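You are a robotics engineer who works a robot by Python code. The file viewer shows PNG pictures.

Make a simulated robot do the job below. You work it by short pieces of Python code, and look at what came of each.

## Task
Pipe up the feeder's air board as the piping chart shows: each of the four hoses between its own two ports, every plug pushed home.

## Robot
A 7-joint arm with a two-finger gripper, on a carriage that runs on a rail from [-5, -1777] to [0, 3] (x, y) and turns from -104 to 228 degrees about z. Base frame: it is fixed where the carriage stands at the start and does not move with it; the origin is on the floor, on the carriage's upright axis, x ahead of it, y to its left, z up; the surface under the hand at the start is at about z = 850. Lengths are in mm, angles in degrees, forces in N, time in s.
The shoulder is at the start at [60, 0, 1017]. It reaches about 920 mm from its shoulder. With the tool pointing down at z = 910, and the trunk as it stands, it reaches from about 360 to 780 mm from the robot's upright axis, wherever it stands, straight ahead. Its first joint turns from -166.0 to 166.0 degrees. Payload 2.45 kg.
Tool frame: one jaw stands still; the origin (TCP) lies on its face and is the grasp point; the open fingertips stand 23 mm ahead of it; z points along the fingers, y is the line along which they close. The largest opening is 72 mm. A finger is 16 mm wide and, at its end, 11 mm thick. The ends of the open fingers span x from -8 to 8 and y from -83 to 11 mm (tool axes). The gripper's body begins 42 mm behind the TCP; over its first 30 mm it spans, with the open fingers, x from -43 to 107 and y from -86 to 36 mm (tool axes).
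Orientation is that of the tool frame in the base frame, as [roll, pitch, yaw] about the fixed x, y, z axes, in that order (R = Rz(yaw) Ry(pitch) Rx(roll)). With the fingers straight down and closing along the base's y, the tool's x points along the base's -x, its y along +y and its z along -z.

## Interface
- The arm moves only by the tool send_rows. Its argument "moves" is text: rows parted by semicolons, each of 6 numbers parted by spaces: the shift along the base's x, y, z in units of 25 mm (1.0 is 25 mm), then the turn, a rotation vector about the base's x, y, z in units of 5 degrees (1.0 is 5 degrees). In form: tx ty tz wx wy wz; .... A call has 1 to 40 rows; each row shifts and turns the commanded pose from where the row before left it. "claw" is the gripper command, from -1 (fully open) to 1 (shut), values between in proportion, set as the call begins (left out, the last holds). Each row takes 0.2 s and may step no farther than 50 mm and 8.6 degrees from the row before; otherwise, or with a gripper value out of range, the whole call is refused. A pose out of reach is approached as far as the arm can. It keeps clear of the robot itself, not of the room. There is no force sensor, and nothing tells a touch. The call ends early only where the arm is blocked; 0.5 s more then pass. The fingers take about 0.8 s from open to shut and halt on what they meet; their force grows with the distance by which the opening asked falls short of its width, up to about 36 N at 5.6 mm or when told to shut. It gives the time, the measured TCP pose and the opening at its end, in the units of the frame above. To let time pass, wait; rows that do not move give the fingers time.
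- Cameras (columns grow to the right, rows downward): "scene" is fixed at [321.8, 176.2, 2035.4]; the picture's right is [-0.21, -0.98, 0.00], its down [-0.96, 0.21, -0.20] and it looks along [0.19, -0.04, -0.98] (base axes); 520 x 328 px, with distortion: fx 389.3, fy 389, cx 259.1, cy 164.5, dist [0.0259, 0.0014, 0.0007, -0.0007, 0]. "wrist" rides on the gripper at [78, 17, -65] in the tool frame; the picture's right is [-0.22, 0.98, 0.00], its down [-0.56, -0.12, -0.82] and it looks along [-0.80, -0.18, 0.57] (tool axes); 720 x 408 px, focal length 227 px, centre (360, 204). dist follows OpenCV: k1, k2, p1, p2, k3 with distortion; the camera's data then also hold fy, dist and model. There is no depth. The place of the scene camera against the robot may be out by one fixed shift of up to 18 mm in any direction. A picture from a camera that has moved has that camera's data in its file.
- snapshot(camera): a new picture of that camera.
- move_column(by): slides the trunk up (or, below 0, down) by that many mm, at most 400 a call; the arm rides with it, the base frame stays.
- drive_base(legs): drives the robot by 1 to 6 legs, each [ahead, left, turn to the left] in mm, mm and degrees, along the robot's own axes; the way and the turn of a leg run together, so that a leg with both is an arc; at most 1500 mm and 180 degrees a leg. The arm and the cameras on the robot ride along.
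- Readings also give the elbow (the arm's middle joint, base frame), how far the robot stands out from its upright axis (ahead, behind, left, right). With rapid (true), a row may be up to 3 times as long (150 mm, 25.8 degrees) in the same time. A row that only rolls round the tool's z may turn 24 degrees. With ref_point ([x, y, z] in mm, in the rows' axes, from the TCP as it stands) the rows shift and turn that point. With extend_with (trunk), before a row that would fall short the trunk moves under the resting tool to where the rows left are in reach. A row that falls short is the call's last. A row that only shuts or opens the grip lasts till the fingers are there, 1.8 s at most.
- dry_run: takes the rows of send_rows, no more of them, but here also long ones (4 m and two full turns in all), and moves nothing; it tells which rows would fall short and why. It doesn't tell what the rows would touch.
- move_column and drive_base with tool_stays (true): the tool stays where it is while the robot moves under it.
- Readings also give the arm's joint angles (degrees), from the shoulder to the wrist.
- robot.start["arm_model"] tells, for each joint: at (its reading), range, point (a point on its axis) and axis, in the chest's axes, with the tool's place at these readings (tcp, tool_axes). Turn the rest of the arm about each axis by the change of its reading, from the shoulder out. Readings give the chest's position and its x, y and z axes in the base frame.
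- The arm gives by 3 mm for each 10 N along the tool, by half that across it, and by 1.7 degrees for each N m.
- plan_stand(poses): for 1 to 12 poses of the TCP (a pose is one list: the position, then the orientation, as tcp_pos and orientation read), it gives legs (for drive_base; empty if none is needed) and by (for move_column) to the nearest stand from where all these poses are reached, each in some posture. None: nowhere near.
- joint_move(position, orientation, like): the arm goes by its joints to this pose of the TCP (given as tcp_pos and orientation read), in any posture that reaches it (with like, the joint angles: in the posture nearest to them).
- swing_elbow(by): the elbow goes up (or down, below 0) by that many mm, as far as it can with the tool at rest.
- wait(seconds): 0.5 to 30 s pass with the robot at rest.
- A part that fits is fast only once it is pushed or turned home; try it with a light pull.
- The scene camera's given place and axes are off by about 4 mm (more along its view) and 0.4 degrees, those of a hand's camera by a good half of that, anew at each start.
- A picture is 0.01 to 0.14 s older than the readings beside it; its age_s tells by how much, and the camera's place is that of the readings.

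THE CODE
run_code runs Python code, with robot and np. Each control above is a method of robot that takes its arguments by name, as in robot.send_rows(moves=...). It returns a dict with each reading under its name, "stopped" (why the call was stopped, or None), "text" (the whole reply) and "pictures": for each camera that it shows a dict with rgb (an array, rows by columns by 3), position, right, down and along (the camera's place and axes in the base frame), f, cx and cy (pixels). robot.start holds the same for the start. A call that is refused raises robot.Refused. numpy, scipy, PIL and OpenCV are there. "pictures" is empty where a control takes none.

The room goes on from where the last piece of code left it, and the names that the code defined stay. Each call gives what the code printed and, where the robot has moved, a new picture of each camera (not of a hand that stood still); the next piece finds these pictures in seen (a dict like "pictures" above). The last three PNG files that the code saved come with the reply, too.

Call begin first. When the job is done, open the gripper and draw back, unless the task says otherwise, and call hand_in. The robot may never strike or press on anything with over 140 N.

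Request:
begin()

```text
The code runs in /workdir/runs/start0.
clock: 0.0
tcp_pos: [522.0, 108.6, 1155.5]
orientation: [-180.0, -0.1, 180.0]
opening: 71.9
joint angles: [-15.1, 16.9, -2.5, 90.0, -24.6, 87.0, -12.9]
elbow: [207.8, 39.9, 1391.7]
trunk travel left (down, up): [-500.0, 90.0]
robot x, y, heading: [-1.7, -0.7, 0.0]
stands out: [575.0, 228.0, 226.0, 1988.0]
chest position: [0.6, -0.2, 1017.1]
chest axes: [[1.0, 0.0, 0.0], [0.0, 1.0, 0.0], [0.0, 0.0, 1.0]]
at 0 s; pictures: scene, wrist
```

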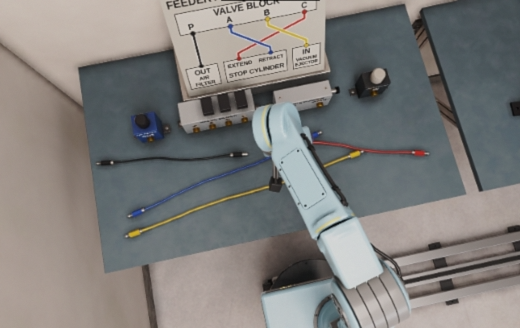

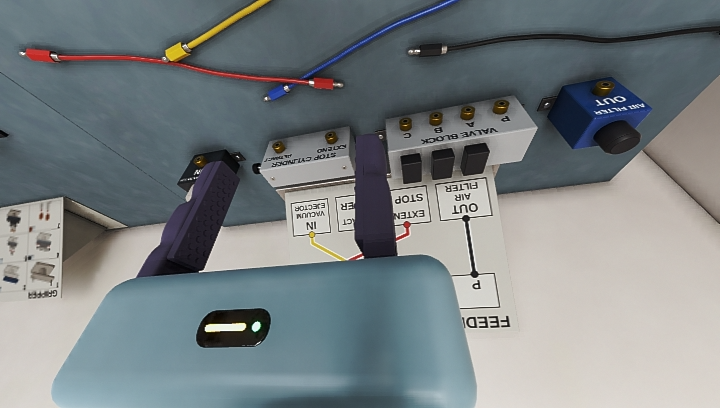

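```python
import numpy as np, cv2
from PIL import Image
s=robot.start
for k,v in s.items():
    if k!='pictures': print(k, v)
for c,p in s['pictures'].items():
    print(c,{k:v for k,v in p.items() if k!='rgb'})
Image.fromarray(s['pictures']['scene']['rgb']).resize((1560,984),Image.LANCZOS).save('a.png')
Image.fromarray(s['pictures']['wrist']['rgb'][::-1,::-1]).resize((1800,1020),Image.LANCZOS).save('b.png')
```

```text
stopped None
text clock: 0.0
tcp_pos: [522.0, 108.6, 1155.5]
orientation: [-180.0, -0.1, 180.0]
opening: 71.9
joint angles: [-15.1, 16.9, -2.5, 90.0, -24.6, 87.0, -12.9]
elbow: [207.8, 39.9, 1391.7]
trunk travel left (down, up): [-500.0, 90.0]
robot x, y, heading: [-1.7, -0.7, 0.0]
stands out: [575.0, 228.0, 226.0, 1988.0]
chest position: [0.6, -0.2, 1017.1]
chest axes: [[1.0, 0.0, 0.0], [0.0, 1.0, 0.0], [0.0, 0.0, 1.0]]
clock 0.0
tcp_pos [522.0, 108.6, 1155.5]
orientation [-180.0, -0.1, 180.0]
opening 71.9
joint angles [-15.1, 16.9, -2.5, 90.0, -24.6, 87.0, -12.9]
elbow [207.8, 39.9, 1391.7]
trunk travel left (down, up) [-500.0, 90.0]
robot x, y, heading [-1.7, -0.7, 0.0]
stands out [575.0, 228.0, 226.0, 1988.0]
chest position [0.6, -0.2, 1017.1]
chest axes [[1.0, 0.0, 0.0], [0.0, 1.0, 0.0], [0.0, 0.0, 1.0]]
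arm_model {'at': [-15.08, 16.85, -2.45, 90.0, -24.64, 86.98, -12.86], 'range': [[-164.0, 164.0], [-84.0, 118.0], [-147.0, 147.0], [2.0, 147.0], [-164.0, 164.0], [-164.0, 164.0], [-172.0, 172.0]], 'point': [[60.0, 0.0, -168.4], [60.0, 0.0, 0.0], [94.1, 9.2, 116.5], [209.4, 38.6, 377.4], [317.0, 63.0, 384.0], [522.9, 108.7, 320.1], [522.9, 108.7, 250.1]], 'axis': [[0.0, 0.0, -1.0], [-0.2602, 0.9656, 0.0], [0.2799, 0.0754, 0.9571], [-0.2204, 0.9753, -0.0124], [0.9344, 0.2075, -0.2897], [0.1928, 0.8442, -0.5002], [0.0, 0.0, -1.0]], 'slides': [False, False, False, False, False, False, False], 'tcp': [522.9, 108.7, 138.5], 'tool_axes': [[-1.0, 0.0, 0.0], [0.0, 1.0, 0.0], [0.0, 0.0, -1.0]]}
scene {'position': array([ 321.8,  176.2, 2035.4]), 'right': array([-0.2144, -0.9767,  0.    ]), 'down': array([-0.9578,  0.2103, -0.1957]), 'along': array([ 0.1912, -0.042 , -0.9807]), 'f': 389.3, 'cx': 259.1, 'cy': 164.5, 'fy': 389.0, 'dist': array([ 0.0259,  0.0014,  0.0007, -0.0007,  0.    ]), 'model': 'radial', 'age_s': 0.094}
wrist {'position': array([ 445.9,  126.1, 1220.2]), 'right': array([ 2.182e-01,  9.759e-01, -5.000e-04]), 'down': array([ 0.5599, -0.1248,  0.8191]), 'along': array([ 0.7994, -0.1789, -0.5736]), 'f': 226.9, 'cx': 360.0, 'cy': 204.0, 'age_s': 0.032}
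at 0 s; pictures: a.png, b.png
```

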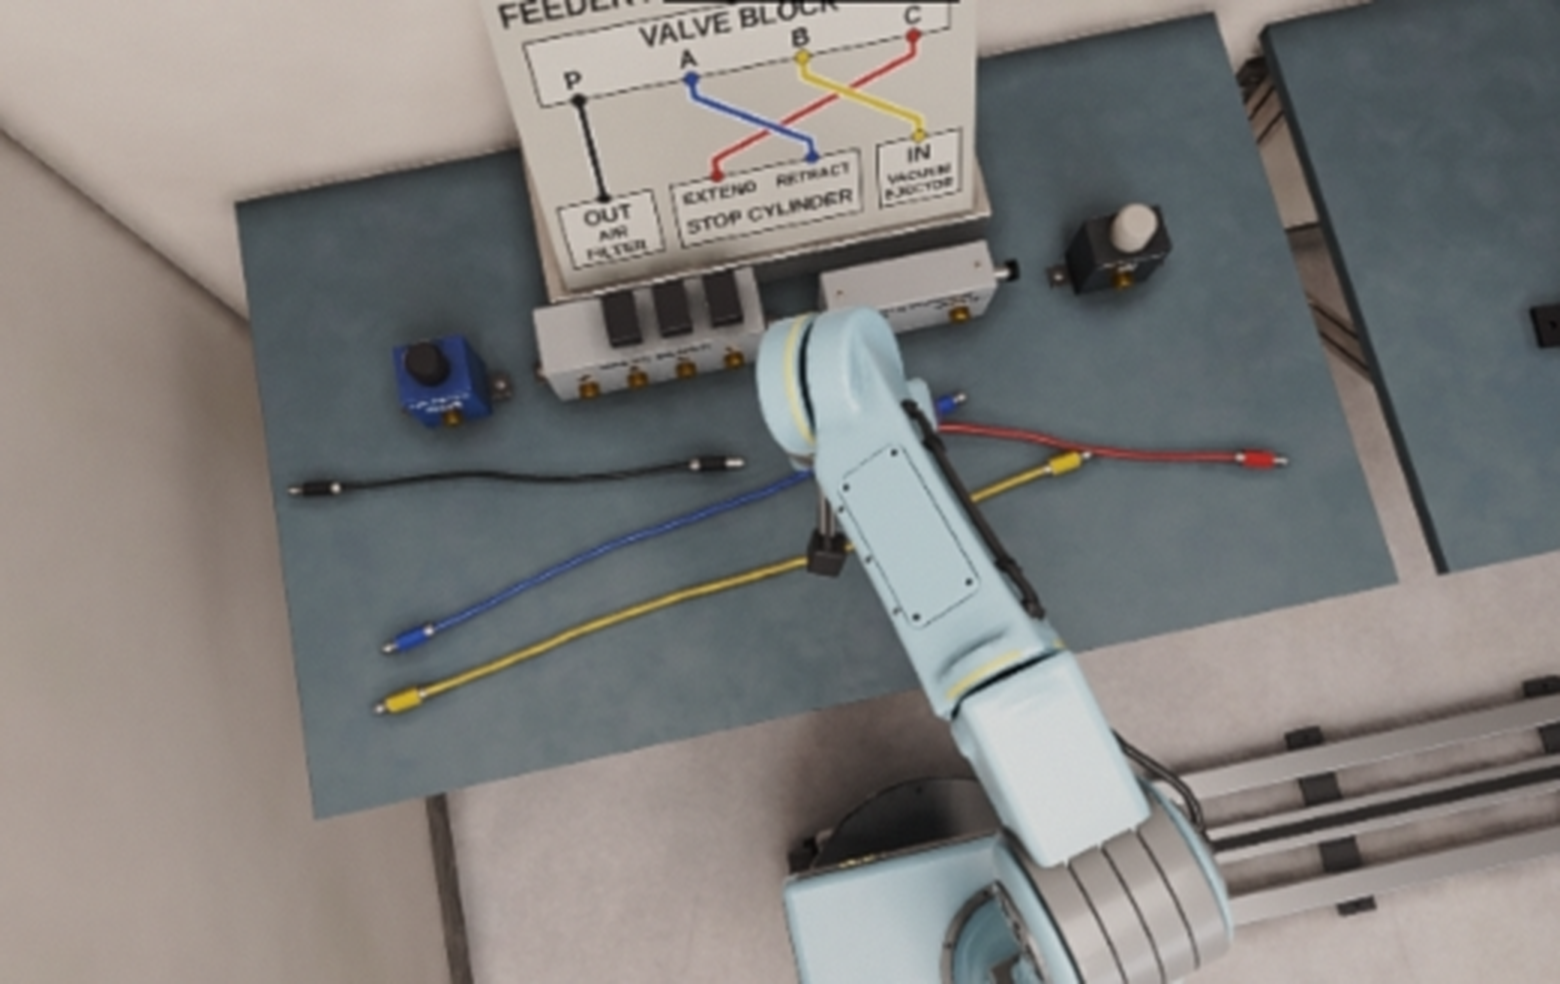

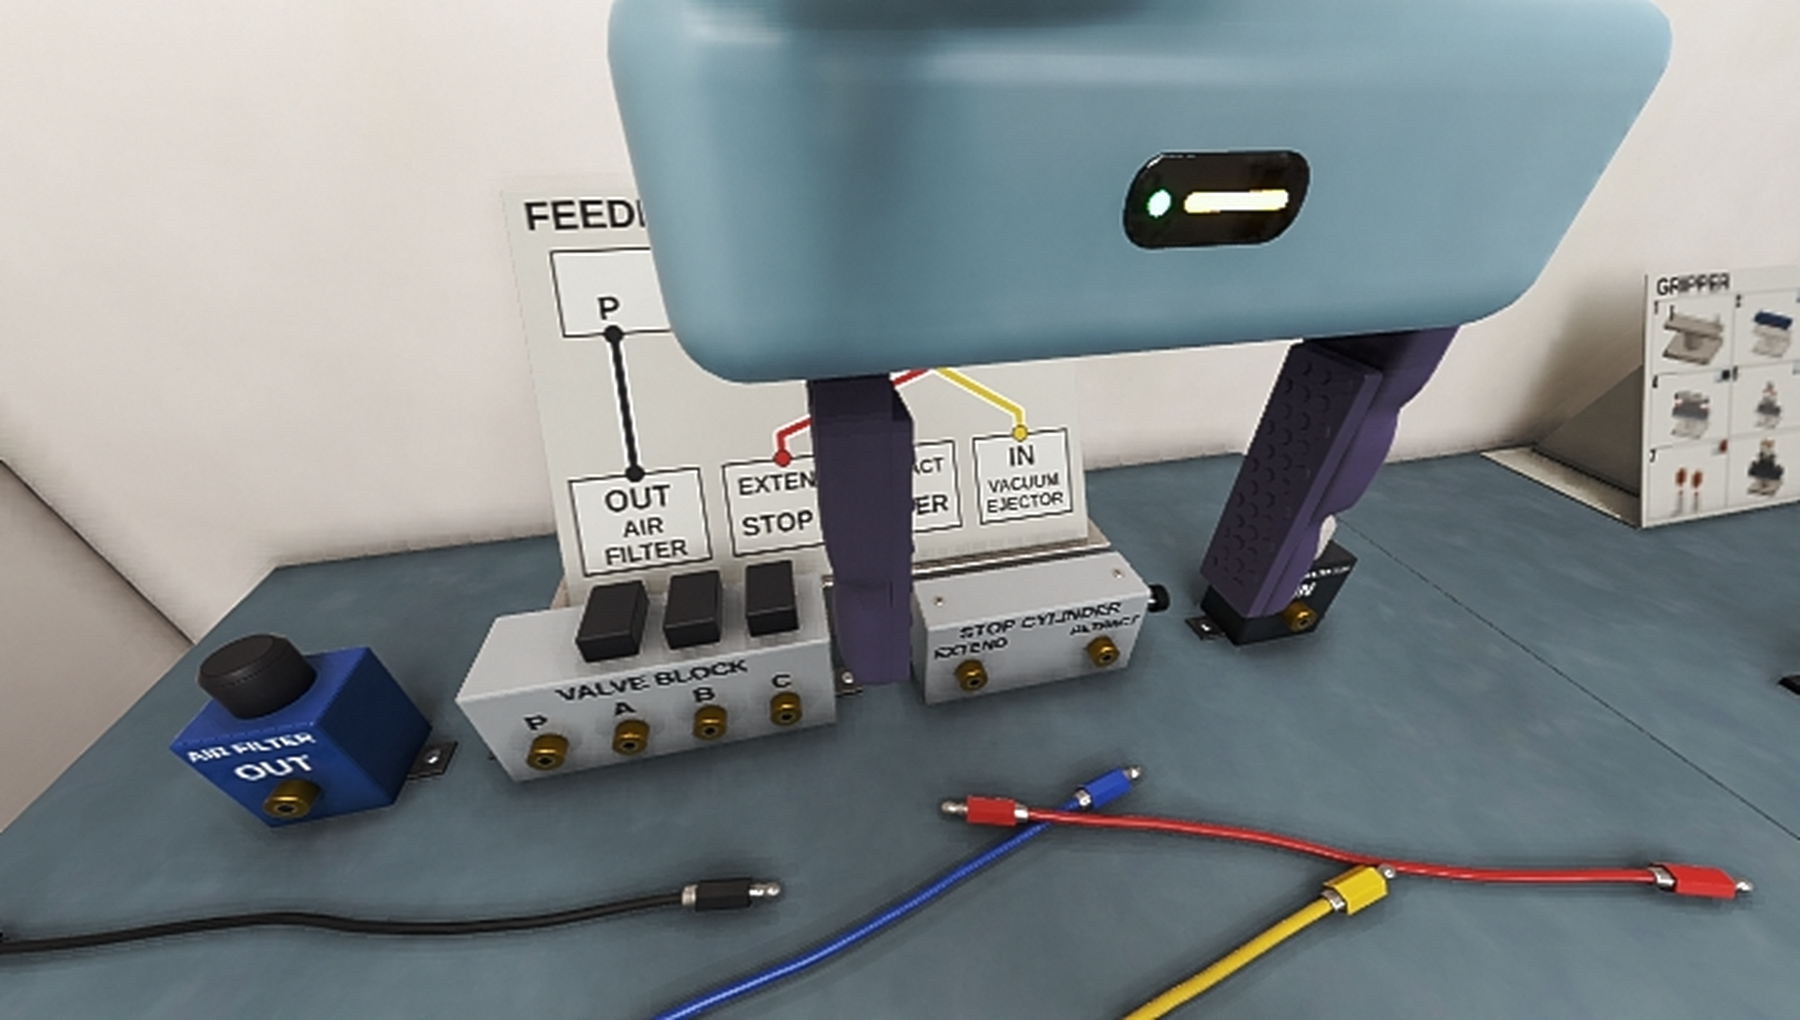

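```python
from scipy.spatial.transform import Rotation as Rot
from PIL import ImageDraw
np.set_printoptions(precision=2,suppress=True,linewidth=150)
def ray(p,u,v):
    f=p['f']; fy=p.get('fy',f)
    if 'dist' in p:
        K=np.array([[f,0,p['cx']],[0,fy,p['cy']],[0,0,1.]])
        x,y=cv2.undistortPoints(np.array([[[u,v]]],float),K,np.array(p['dist']))[0,0]
    else: x=(u-p['cx'])/f; y=(v-p['cy'])/fy
    d=np.array(p['along'])+x*np.array(p['right'])+y*np.array(p['down'])
    return np.array(p['position'],float),d/np.linalg.norm(d)
def onz(p,u,v,z):
    o,d=ray(p,u,v); return o+d*(z-o[2])/d[2]
def proj(p,X):
    q=np.array(X,float)-p['position']; x=q@p['right']/(q@p['along']); y=q@p['down']/(q@p['along'])
    if 'dist' in p:
        k1,k2,p1,p2,k3=p['dist']; r=x*x+y*y; s=1+k1*r+k2*r*r+k3*r**3
        x,y=x*s+2*p1*x*y+p2*(r+2*x*x), y*s+p1*(r+2*y*y)+2*p2*x*y
    return np.array([p['cx']+p['f']*x,p['cy']+p.get('fy',p['f'])*y])
def tri(obs):
    A=np.zeros((3,3));b=np.zeros(3)
    for p,u,v in obs:
        o,d=ray(p,u,v);M=np.eye(3)-np.outer(d,d);A+=M;b+=M@o
    X=np.linalg.solve(A,b)
    return X,[np.round(proj(p,X)-[u,v],1) for p,u,v in obs]
S0=s['pictures']['scene'];W0=s['pictures']['wrist']
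def sc(u,v): return (S0,(u+.5)/3-.5,(v+.5)/3-.5)
def wr(u,v): return (W0,719-((u+.5)/2.5-.5),407-((v+.5)/2.5-.5))
for n,a,b in [('OUT',(452,419),(285,805)),('P',(590,391),(544,757)),('A',(638,381),(629,743)),('B',(686,371),(710,727)),('C',(734,361),(787,713)),('RET',(961,316),(1106,656)),('IN',(1123,281),(1302,620)),
   ('blk',(714,463),(722,893)),('red2',(1258,459),(1702,882)),('yel',(1065,463),(1360,888))]:
    print(n,*tri([sc(*a),wr(*b)]))
for n,a in [('blk1',(315,488)),('blk2',(714,463)),('blue1',(410,637)),('yel1',(402,700)),('yel2',(1065,463)),('red2',(1258,459)),('c1',(237,203)),('c2',(315,818)),('c3',(1397,581)),('c4',(1214,13))]:
    print(n,onz(*sc(*a),857))
```

```text
OUT [689.41 432.42 893.39] [array([-0.1,  0.5]), array([-1.1,  1.1])]
P [686.62 292.18 897.7 ] [array([-0.4,  0.7]), array([-1.6,  1.5])]
A [687.6  243.66 894.52] [array([-0.6,  0.8]), array([-1.8,  1.6])]
B [688.4  194.31 893.53] [array([-0.8,  0.6]), array([-1.7,  1.2])]
C [690.17 144.75 889.8 ] [array([-1. ,  0.5]), array([-1.9,  0.9])]
RET [696.09 -98.49 873.35] [array([-1. , -0.6]), array([-1.9, -0.8])]
IN [ 696.18 -275.61  873.18] [array([-0.4, -0.5]), array([-1. , -0.6])]
blk [587.98 184.86 894.59] [array([-0.4,  0.6]), array([-1.2,  1.6])]
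red2 [ 485.1  -370.64  846.37] [array([-0.1, -0.5]), array([-1.3, -1.2])]
yel [ 526.52 -175.62  839.85] [array([-0.3, -0.9]), array([-1.8, -2.3])]
blk1 [660.13 588.06 857.  ]
blk2 [598.28 183.55 857.  ]
blue1 [488.49 516.88 857.  ]
yel1 [428.73 533.96 857.  ]
yel2 [ 520.51 -170.76  857.  ]
red2 [ 482.08 -365.6   857.  ]
c1 [988.59 624.93 857.  ]
c2 [335.6  632.35 857.  ]
c3 [ 331.3  -464.08  857.  ]
c4 [ 981.86 -465.4   857.  ]
at 0 s; pictures: none, as the robot has not moved
```

```python
def Rof(o): return Rot.from_euler('xyz',o,degrees=True).as_matrix()
def eul(R): return Rot.from_matrix(R).as_euler('xyz',degrees=True)
RD=np.diag([-1.,1,-1])
def Rz(a): return Rot.from_euler('z',a,degrees=True).as_matrix()
def Ry(a): return Rot.from_euler('y',a,degrees=True).as_matrix()
def Rx(a): return Rot.from_euler('x',a,degrees=True).as_matrix()
last=dict(robot.start)
def cur(): return np.array(last['tcp_pos'],float),Rof(last['orientation'])
def rows_to(p0,R0,p1,R1,step=30,astep=6):
    d=np.array(p1,float)-p0; w=Rot.from_matrix(R1@R0.T).as_rotvec(degrees=True)
    n=max(1,int(np.ceil(max(np.linalg.norm(d)/step,np.linalg.norm(w)/astep))))
    return [np.r_[d/n/25,w/n/5]]*n
def txt(rows): return '; '.join(' '.join('%.4f'%x for x in r) for r in rows)
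def send(rows,claw=None,**k):
    global last
    for i in range(0,len(rows),40):
        a=dict(moves=txt(rows[i:i+40]),**k)
        if claw is not None: a['claw']=claw
        r=robot.send_rows(**a); last=r
        if r['stopped']: print('STOPPED',r['stopped']); break
    return r
def st(): print('t',last['clock'],'p',last['tcp_pos'],'o',last['orientation'],'open',last['opening'],'q',last['joint angles'])
def goto(p,R=None,claw=None,step=30,astep=6,quiet=False,**k):
    p0,R0=cur()
    if R is None: R=R0
    r=send(rows_to(p0,R0,p,R,step,astep),claw,**k)
    if not quiet: st()
    return r
def snap(c='wrist'):
    r=robot.snapshot(camera=c); p=r['pictures'][c]; p=dict(p); p['tcp']=cur(); return p
def save(p,name,scale=2,flip=True,box=None):
    im=p['rgb']
    if flip: im=im[::-1,::-1]
    im=Image.fromarray(np.ascontiguousarray(im))
    if box: im=im.crop(box)
    im.resize((int(im.width*scale),int(im.height*scale)),Image.LANCZOS).save(name)
r=goto([570,400,1020],RD)
print(r['text']); print(r['pictures'].keys())
V={}
V['a']=snap()
goto([570,250,1020],RD); V['b']=snap()
goto([570,60,1020],RD); V['c']=snap()
for k in 'abc': save(V[k],k+'.png')
```

```text
t 2.7 p [570.0, 401.8, 1021.3] o [-179.9, -0.1, 180.0] open 71.9 q [-37.8, 48.2, 1.0, 58.7, -26.2, 87.0, 13.3]
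clock: 2.7
tcp_pos: [570.0, 401.8, 1021.3]
orientation: [-179.9, -0.1, 180.0]
opening: 71.9
joint angles: [-37.8, 48.2, 1.0, 58.7, -26.2, 87.0, 13.3]
elbow: [316.7, 204.4, 1260.4]
joints allow a turn about the tool's z of: [240.0, -200.0]
trunk travel left (down, up): [-500.0, 90.0]
robot x, y, heading: [-1.7, -0.8, 0.0]
stands out: [623.0, 228.0, 462.0, 1988.0]
chest position: [0.5, -0.4, 1017.1]
chest axes: [[1.0, -0.0001, 0.0001], [0.0001, 1.0, 0.0001], [-0.0001, -0.0001, 1.0]]
dict_keys([])
t 4.4 p [570.9, 247.3, 1019.0] o [179.9, -0.1, 180.0] open 71.9 q [-25.1, 35.4, 1.3, 84.0, -20.5, 71.3, 6.7]
t 6.2 p [570.3, 60.1, 1020.3] o [179.9, -0.1, 180.0] open 71.9 q [-6.7, 28.3, -0.1, 96.7, -17.4, 64.4, -10.9]
at 6 s; pictures: scene, wrist, a.png, b.png, c.png
```

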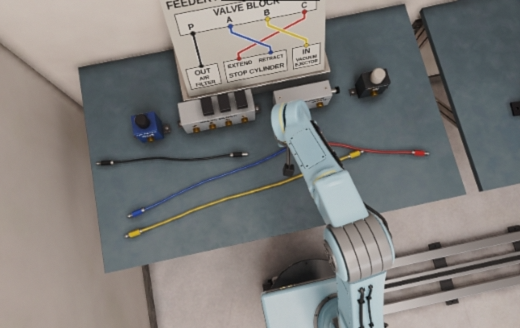

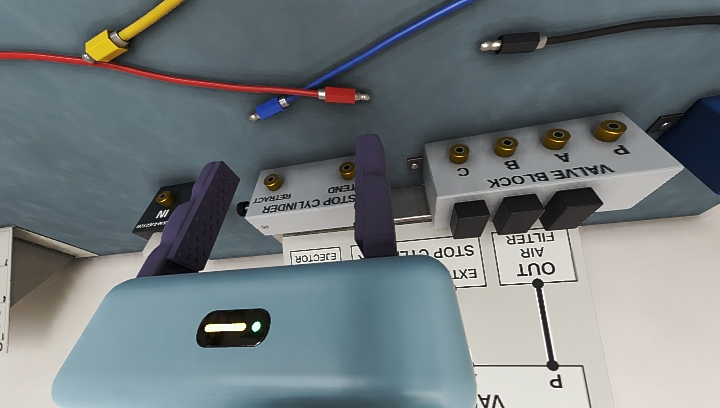

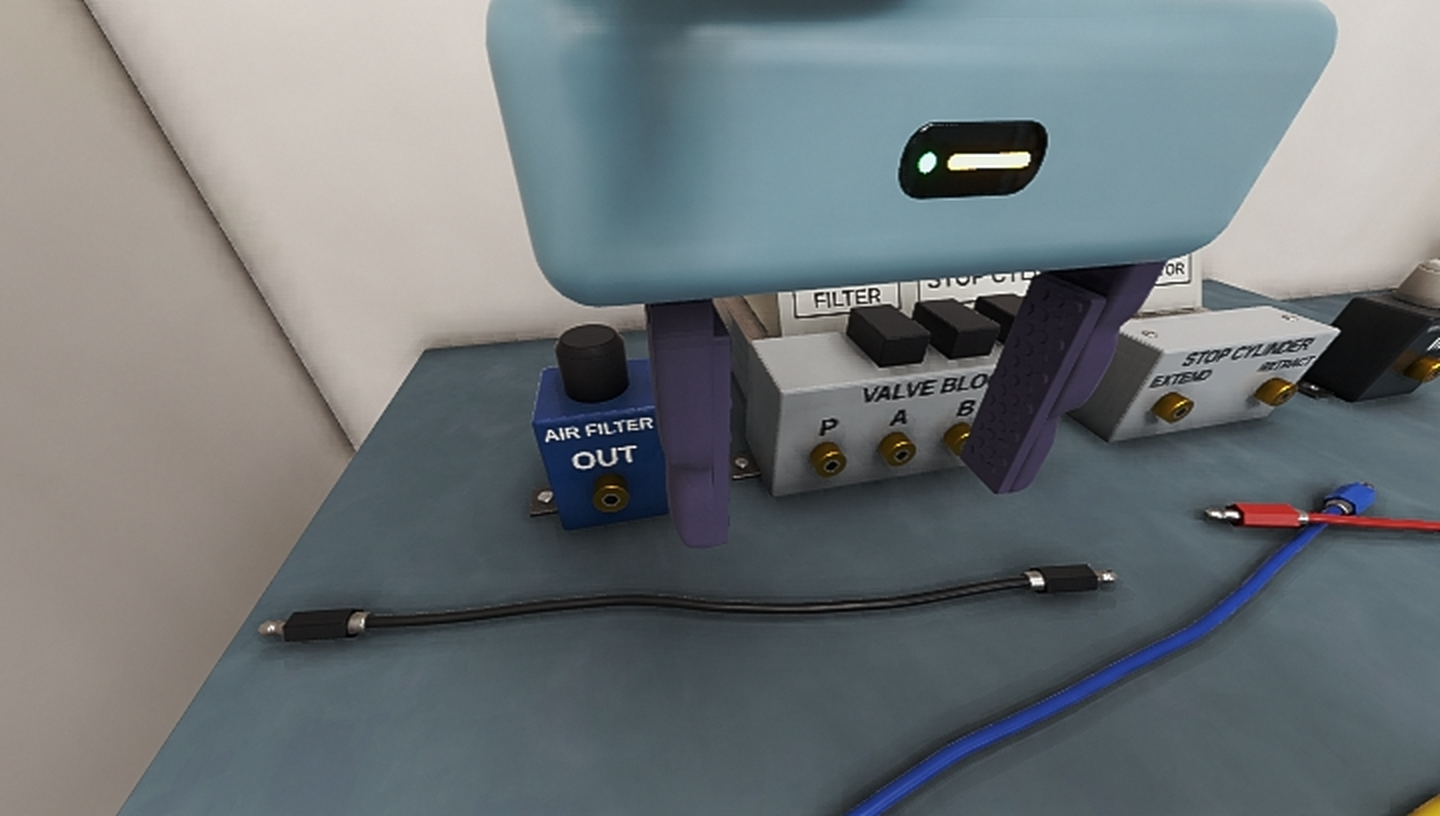

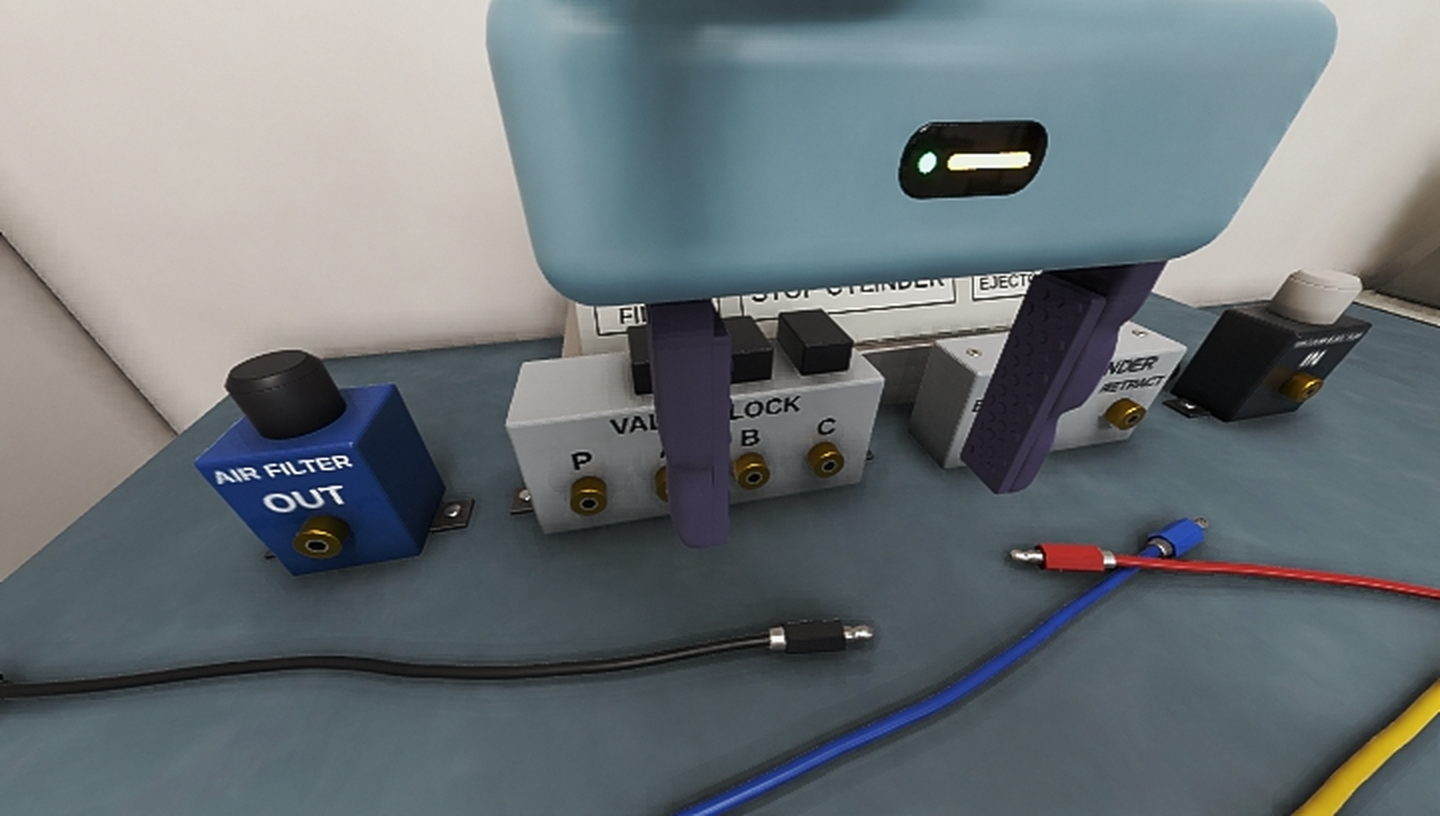

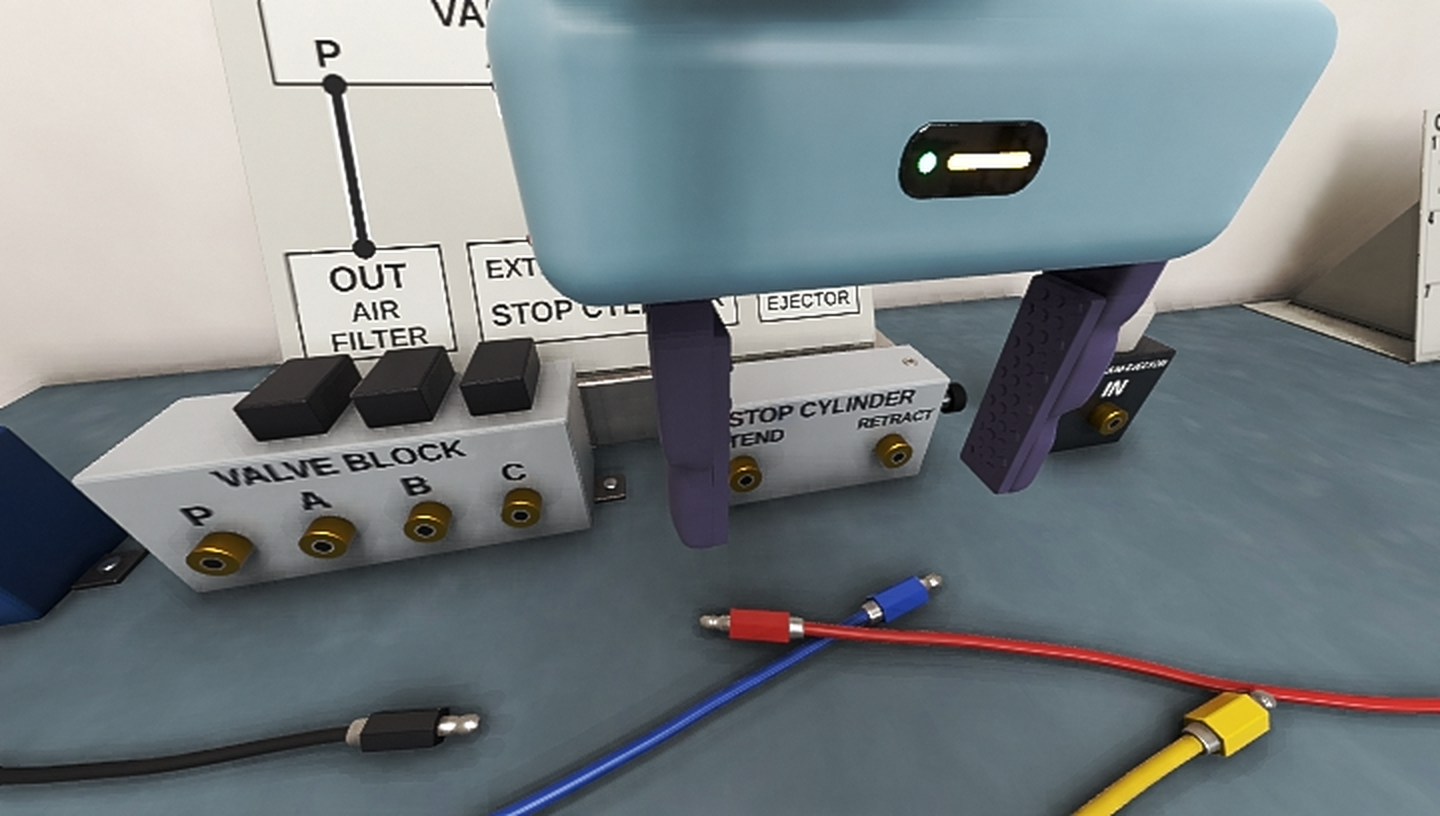

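```python
def w2(k,u,v,s=2): return (V[k],719-((u+.5)/s-.5),407-((v+.5)/s-.5))
P0={}
for n,obs in {'OUT':[('a',611,499),('b',317,545)],'P':[('a',831,465),('b',589,502),('c',212,564)],'A':[('a',901,454),('c',323,545)],'B':[('b',754,477),('c',425,529)],'C':[('b',829,465),('c',521,514)],
  'EXT':[('a',1181,411),('c',747,480)],'RET':[('a',1284,396),('b',1132,419),('c',898,457)],'IN':[('b',1311,391),('c',1115,424)],
  'vbTL':[('a',779,391),('b',506,424),('c',74,478)],'vbTR':[('b',884,379),('c',568,419)],'vbBL':[('a',775,496),('b',547,534),('c',198,592)],'vbBR':[('b',861,482),('c',590,527)],
  'afTL':[('a',531,421),('b',195,461)],'afBL':[('a',563,529),('b',296,575)],'cyTR':[('a',1340,329),('b',1187,349),('c',950,378)],'solA':[('a',884,340),('c',234,408)],
  'blkTip':[('a',1116,577),('b',874,632),('c',479,722)],'redTip':[('a',1204,513),('b',1010,555),('c',700,622)]}.items():
    X,res=tri([w2(*o) for o in obs]); P0[n]=X; print(n,X,res)
for k in 'abc':
    p,R=V[k]['tcp']; print(R.T@(V[k]['position']-p), R.T@V[k]['along'], V[k]['position'])
```

```text
OUT [687.26 438.91 887.79] [array([0. , 0.4]), array([ 0. , -0.5])]
P [689.37 299.92 885.29] [array([0.3, 0.6]), array([-0.4, -0.4]), array([ 0.4, -0.3])]
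A [689.64 249.41 885.11] [array([0.2, 0.7]), array([ 0. , -0.9])]
B [690.28 199.75 884.81] [array([0.1, 0.5]), array([-0. , -0.6])]
C [690.41 149.24 884.59] [array([0.1, 0.5]), array([-0. , -0.5])]
EXT [688.23  15.04 884.8 ] [array([0.2, 0.6]), array([-0.1, -0.8])]
RET [687.66 -88.94 884.  ] [array([0.2, 0.7]), array([0.1, 0.1]), array([-0.2, -0.9])]
IN [ 685.72 -261.3   885.47] [array([0.1, 0.3]), array([-0.1, -0.3])]
vbTL [704.6  334.42 937.76] [array([0.4, 0.8]), array([-0.7,  0.1]), array([ 0.7, -1.1])]
vbTR [704.38 114.15 936.75] [array([0.1, 0.6]), array([-0.1, -0.6])]
vbBL [701.09 331.43 852.29] [array([0.3, 0.6]), array([-0.3,  0.2]), array([ 0.4, -1. ])]
vbBR [700.29 115.64 852.99] [array([0.1, 0.6]), array([-0.1, -0.7])]
afTL [703.06 473.56 939.16] [array([0.1, 0.7]), array([-0.1, -0.8])]
afBL [703.81 473.76 850.41] [array([-0., -0.]), array([0., 0.])]
cyTR [ 700.36 -120.67  932.83] [array([0.2, 0.5]), array([-0.1,  0.9]), array([-0.2, -1.5])]
solA [714.75 264.79 959.17] [array([0.1, 1.2]), array([-0.3, -1.4])]
blkTip [595.89 161.99 855.64] [array([0.8, 1.3]), array([0. , 0.1]), array([ 0.1, -2. ])]
redTip [622.38  57.95 853.28] [array([-0. ,  0.3]), array([0.3, 0.1]), array([-0.2, -0.4])]
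[ 78.31  16.99 -62.39] [-0.8  -0.18  0.57] [ 491.8  418.9 1083.8]
[ 79.11  19.21 -64.63] [-0.8  -0.18  0.57] [ 491.9  266.4 1083.8]
[ 78.61  17.01 -64.73] [-0.8  -0.18  0.57] [ 491.8   77.  1085.2]
at 6 s; pictures: none, as the robot has not moved
```

```python
def snap(c='wrist'):
    global last
    r=robot.snapshot(camera=c); p=dict(r['pictures'][c])
    if 'tcp_pos' in r: last=r
    p['tcp']=cur(); return p
def wait(t=0.5):
    global last
    last=robot.wait(seconds=t); return last
r=robot.snapshot(camera='wrist'); print(r['text']); print(r.keys())
wait(); st()
goto([600,-150,980],RD); wait(); st(); V['d']=snap(); st()
goto([600,-40,940],RD); wait(); st(); V['e']=snap(); st()
goto([600,110,940],RD); wait(); st(); V['f']=snap(); st()
for k,n in zip('def','abc'): save(V[k],n+'.png')
```

```text
taken
dict_keys(['stopped', 'text', 'taken', 'pictures'])
t 6.7 p [570.4, 60.0, 1020.3] o [-180.0, -0.1, 180.0] open 71.9 q [-6.8, 28.3, -0.1, 96.7, -17.4, 64.4, -10.9]
t 8.8 p [601.0, -146.7, 982.5] o [180.0, 0.4, -180.0] open 71.9 q [14.3, 36.7, -1.4, 88.7, -16.0, 63.5, -33.3]
t 9.3 p [601.0, -146.6, 982.5] o [-179.9, 0.4, -180.0] open 71.9 q [14.2, 36.7, -1.5, 88.8, -16.0, 63.4, -33.2]
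t 9.3 p [601.0, -146.6, 982.5] o [-179.9, 0.4, -180.0] open 71.9 q [14.2, 36.7, -1.5, 88.8, -16.0, 63.4, -33.2]
t 10.6 p [601.2, -42.3, 938.9] o [180.0, -0.1, 180.0] open 71.9 q [3.6, 37.9, -1.2, 95.1, -13.6, 54.9, -19.7]
t 11.1 p [601.3, -42.2, 939.1] o [179.9, -0.1, -179.9] open 71.9 q [3.7, 37.9, -1.1, 95.1, -13.6, 54.9, -19.8]
t 11.1 p [601.3, -42.2, 939.1] o [179.9, -0.1, -179.9] open 71.9 q [3.7, 37.9, -1.1, 95.1, -13.6, 54.9, -19.8]
t 12.7 p [596.5, 110.6, 938.2] o [180.0, 0.0, -179.9] open 71.9 q [-12.4, 38.6, -1.3, 93.7, -13.7, 55.7, -4.1]
t 13.2 p [596.5, 110.8, 938.4] o [179.9, -0.1, -179.9] open 71.9 q [-12.4, 38.6, -1.2, 93.7, -13.7, 55.8, -4.2]
t 13.2 p [596.5, 110.8, 938.4] o [179.9, -0.1, -179.9] open 71.9 q [-12.4, 38.6, -1.2, 93.7, -13.7, 55.8, -4.2]
at 13 s; pictures: scene, wrist, a.png, b.png, c.png
```

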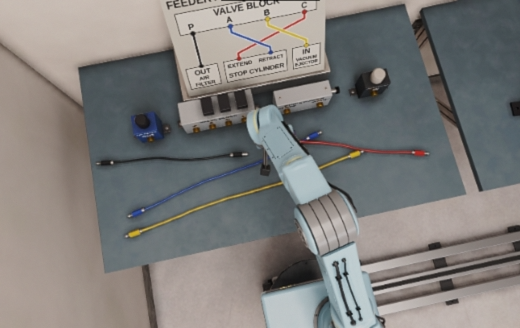

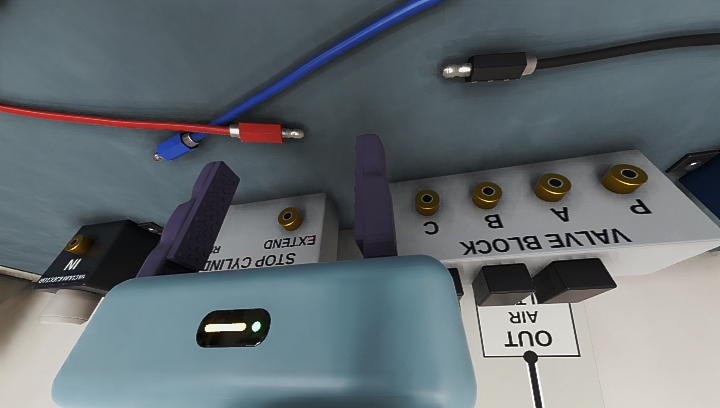

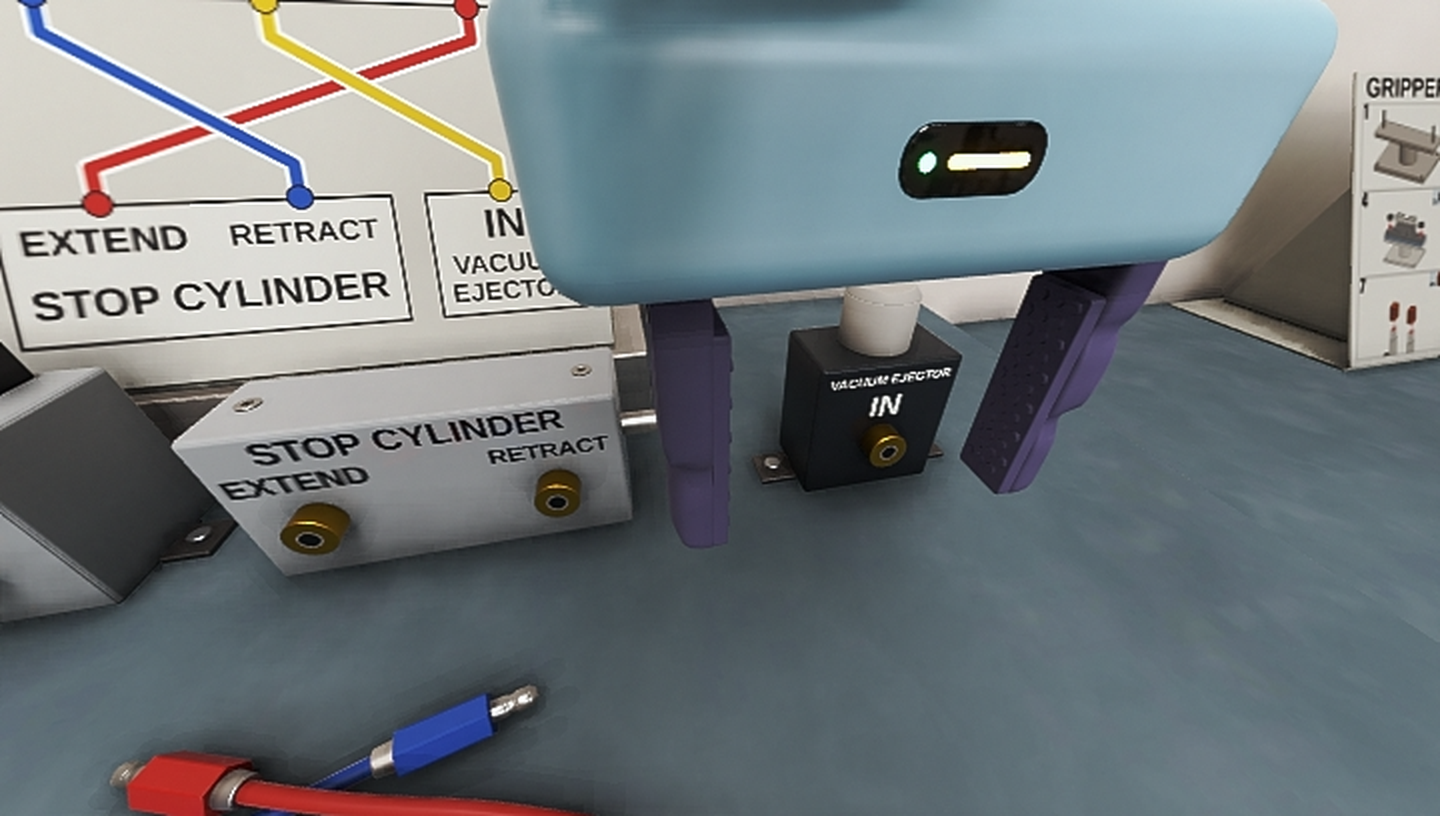

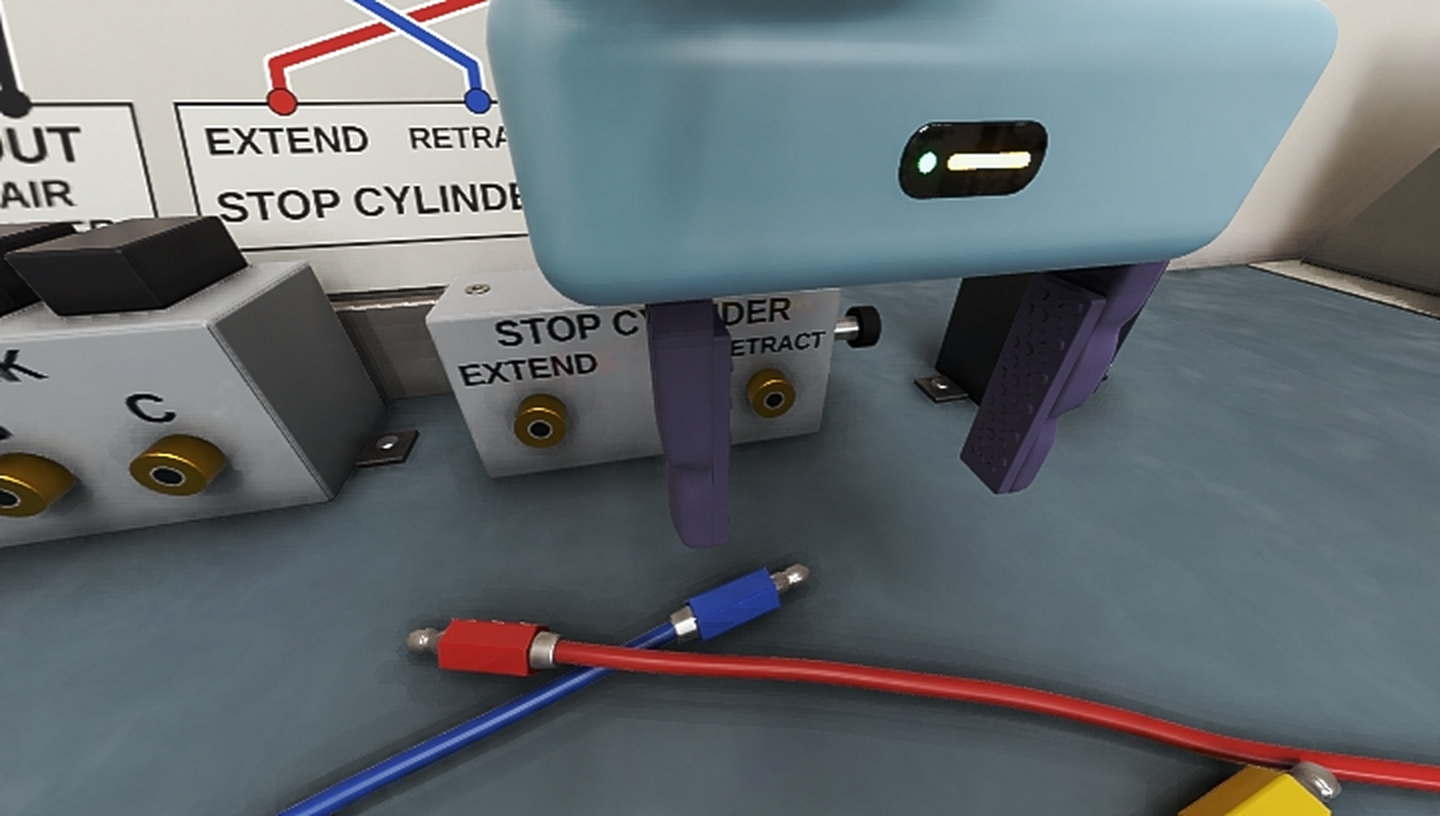

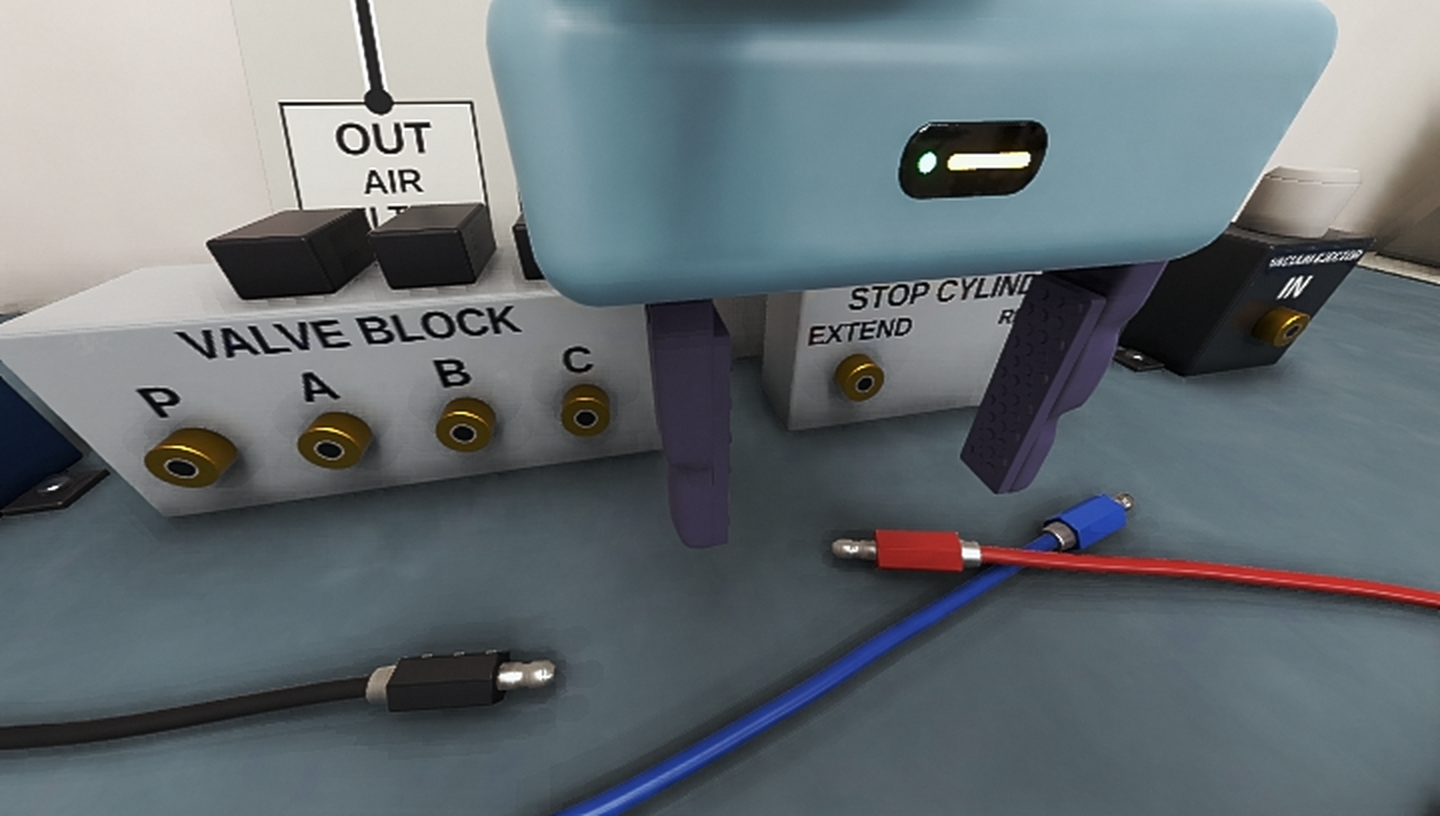

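```python
for k in 'def':
    p,R=V[k]['tcp']; print(R.T@(V[k]['position']-p), np.round(R.T@V[k]['along'],4).tolist(), V[k]['position'])
z=np.zeros(6)
for rows in ([z],[z,z],[np.r_[0.08,0,0,0,0,0]],[np.r_[0.08,0,0,0,0,0]],[np.r_[0,0.08,0,0,0,0]],[np.r_[0,-0.08,0,0,0,0]],[np.r_[0,0,0.04,0,0,0]],[np.r_[0,0,-0.04,0,0,0]]):
    send(rows); print(rows[0][:3]*25,end=' '); st()
    p=snap(); print('    cam',p['position'],p['tcp'][1].T@(p['position']-p['tcp'][0]))
```

```text
[ 77.56  17.99 -63.87] [-0.7999, -0.1775, 0.5732] [ 523.  -128.5 1045.8]
[ 79.08  19.15 -65.53] [-0.799, -0.1809, 0.5735] [ 522.3  -23.3 1004.8]
[ 77.29  16.45 -65.54] [-0.8003, -0.1801, 0.5719] [ 519.3  127.  1004.1]
[0. 0. 0.] t 13.4 p [596.5, 110.8, 938.4] o [179.9, -0.1, -179.9] open 71.9 q [-12.4, 38.6, -1.2, 93.7, -13.7, 55.8, -4.2]
    cam [ 519.3  126.9 1004.1] [ 77.29  16.35 -65.54]
[0. 0. 0.] t 13.9 p [596.5, 110.8, 938.4] o [179.9, -0.1, -179.9] open 71.9 q [-12.4, 38.6, -1.2, 93.7, -13.7, 55.8, -4.2]
    cam [ 519.3  126.9 1004.1] [ 77.29  16.35 -65.54]
[2. 0. 0.] t 14.4 p [599.0, 110.5, 939.6] o [180.0, -0.1, -179.9] open 71.9 q [-12.4, 38.9, -1.2, 93.2, -13.8, 56.2, -4.3]
    cam [ 522.7  127.9 1003.7] [ 76.38  17.53 -63.97]
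[2. 0. 0.] t 14.9 p [601.5, 111.0, 939.2] o [180.0, -0.1, -179.9] open 71.9 q [-12.3, 39.1, -1.2, 92.7, -13.9, 56.4, -4.4]
    cam [ 523.9  128.5 1004.9] [ 77.68  17.64 -65.56]
[0. 2. 0.] t 15.4 p [601.5, 113.2, 939.6] o [180.0, -0.1, -179.9] open 71.9 q [-12.5, 39.2, -1.3, 92.5, -13.9, 56.5, -4.3]
    cam [ 524.6  130.  1004.5] [ 76.98  16.93 -64.77]
[ 0. -2.  0.] t 15.9 p [603.1, 109.1, 939.5] o [179.9, -0.1, -179.9] open 71.9 q [-12.2, 39.2, -1.2, 92.5, -13.9, 56.5, -4.5]
    cam [ 524.5  127.3 1003.6] [ 78.68  18.45 -63.93]
[0. 0. 1.] t 16.2 p [603.1, 109.3, 939.5] o [179.9, -0.1, -179.9] open 71.9 q [-12.3, 39.2, -1.2, 92.5, -13.9, 56.5, -4.5]
    cam [ 524.5  127.5 1003.6] [ 78.68  18.45 -63.93]
[ 0.  0. -1.] t 16.6 p [602.1, 109.9, 937.1] o [179.9, -0.1, -179.9] open 71.9 q [-12.3, 39.3, -1.2, 92.6, -13.8, 56.3, -4.5]
    cam [ 525.4  126.7 1003.6] [ 76.79  17.05 -66.34]
at 17 s; pictures: scene, wrist
```

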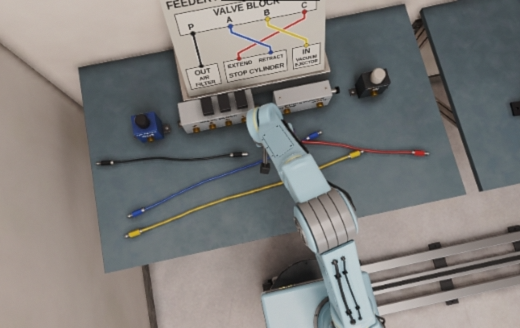

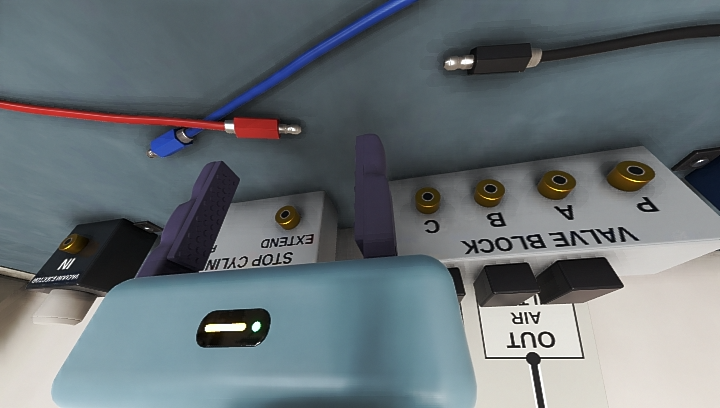

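```python
CAL=[V[k] for k in 'abcdef']
for p,R in [([590,170,965],Rz(35)@RD),([590,120,965],Rz(65)@RD),([590,200,965],Rz(0)@Ry(-15)@RD),([590,260,965],Rz(-30)@RD),([590,280,965],Rz(-55)@RD),
            ([590,240,965],Rx(18)@RD),([590,140,965],Rx(-18)@RD),([570,130,965],Ry(15)@RD),([610,370,945],RD)]:
    goto(p,R); CAL.append(snap())
def rect(p,X,half=16,res=0.2):
    g=np.arange(-half,half+1e-6,res); Y,Z=np.meshgrid(-g,-g)
    Q=np.stack([np.zeros_like(Y),Y,Z],-1)+X-p['position']
    d=Q@p['along']; u=p['cx']+p['f']*(Q@p['right'])/d; v=p['cy']+p['f']*(Q@p['down'])/d
    return cv2.remap(p['rgb'],u.astype(np.float32),v.astype(np.float32),cv2.INTER_CUBIC)
PN=['OUT','P','A','B','C','EXT','RET','IN']
im=np.vstack([np.hstack([rect(p,P0[n],res=0.3) for p in CAL]) for n in PN])
Image.fromarray(im).save('a.png')
save(CAL[7],'b.png',1.5)
```

```text
t 18.3 p [588.5, 170.8, 965.9] o [-179.8, -0.2, -145.4] open 71.9 q [-13.0, 37.8, 7.5, 90.3, -22.5, 61.3, -28.5]
t 19.9 p [591.1, 120.8, 965.2] o [179.8, 0.2, -114.6] open 71.9 q [-2.4, 36.7, 15.3, 93.7, -27.4, 59.7, -59.4]
t 22.7 p [591.9, 196.5, 965.7] o [-179.8, 15.5, 179.8] open 71.9 q [-27.2, 34.1, -7.0, 98.9, -13.6, 38.4, 15.1]
t 24.3 p [588.9, 261.8, 965.8] o [179.6, 0.0, 150.0] open 71.9 q [-32.5, 42.1, -10.5, 82.0, -9.3, 66.3, 31.7]
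t 25.8 p [591.3, 280.3, 964.0] o [-179.7, -0.2, 124.8] open 71.9 q [-37.7, 44.3, -17.2, 79.0, -5.0, 69.5, 53.8]
t 28.1 p [589.3, 240.4, 965.7] o [161.9, 0.2, -179.7] open 71.9 q [-13.1, 38.9, 9.3, 90.1, 1.2, 53.7, -4.7]
t 30.0 p [587.8, 141.3, 963.6] o [-161.8, 0.1, -179.9] open 71.9 q [-28.1, 39.7, -11.8, 89.1, -30.2, 68.1, 6.4]
t 31.3 p [569.6, 129.5, 964.8] o [179.7, -14.8, 179.8] open 71.9 q [-14.3, 39.8, -1.9, 87.0, -17.8, 80.3, -12.6]
t 33.5 p [611.6, 369.5, 947.2] o [-179.6, -0.5, 179.8] open 71.9 q [-35.4, 54.7, -3.6, 58.5, -19.7, 79.9, 9.6]
at 33 s; pictures: scene, wrist, a.png, b.png
```

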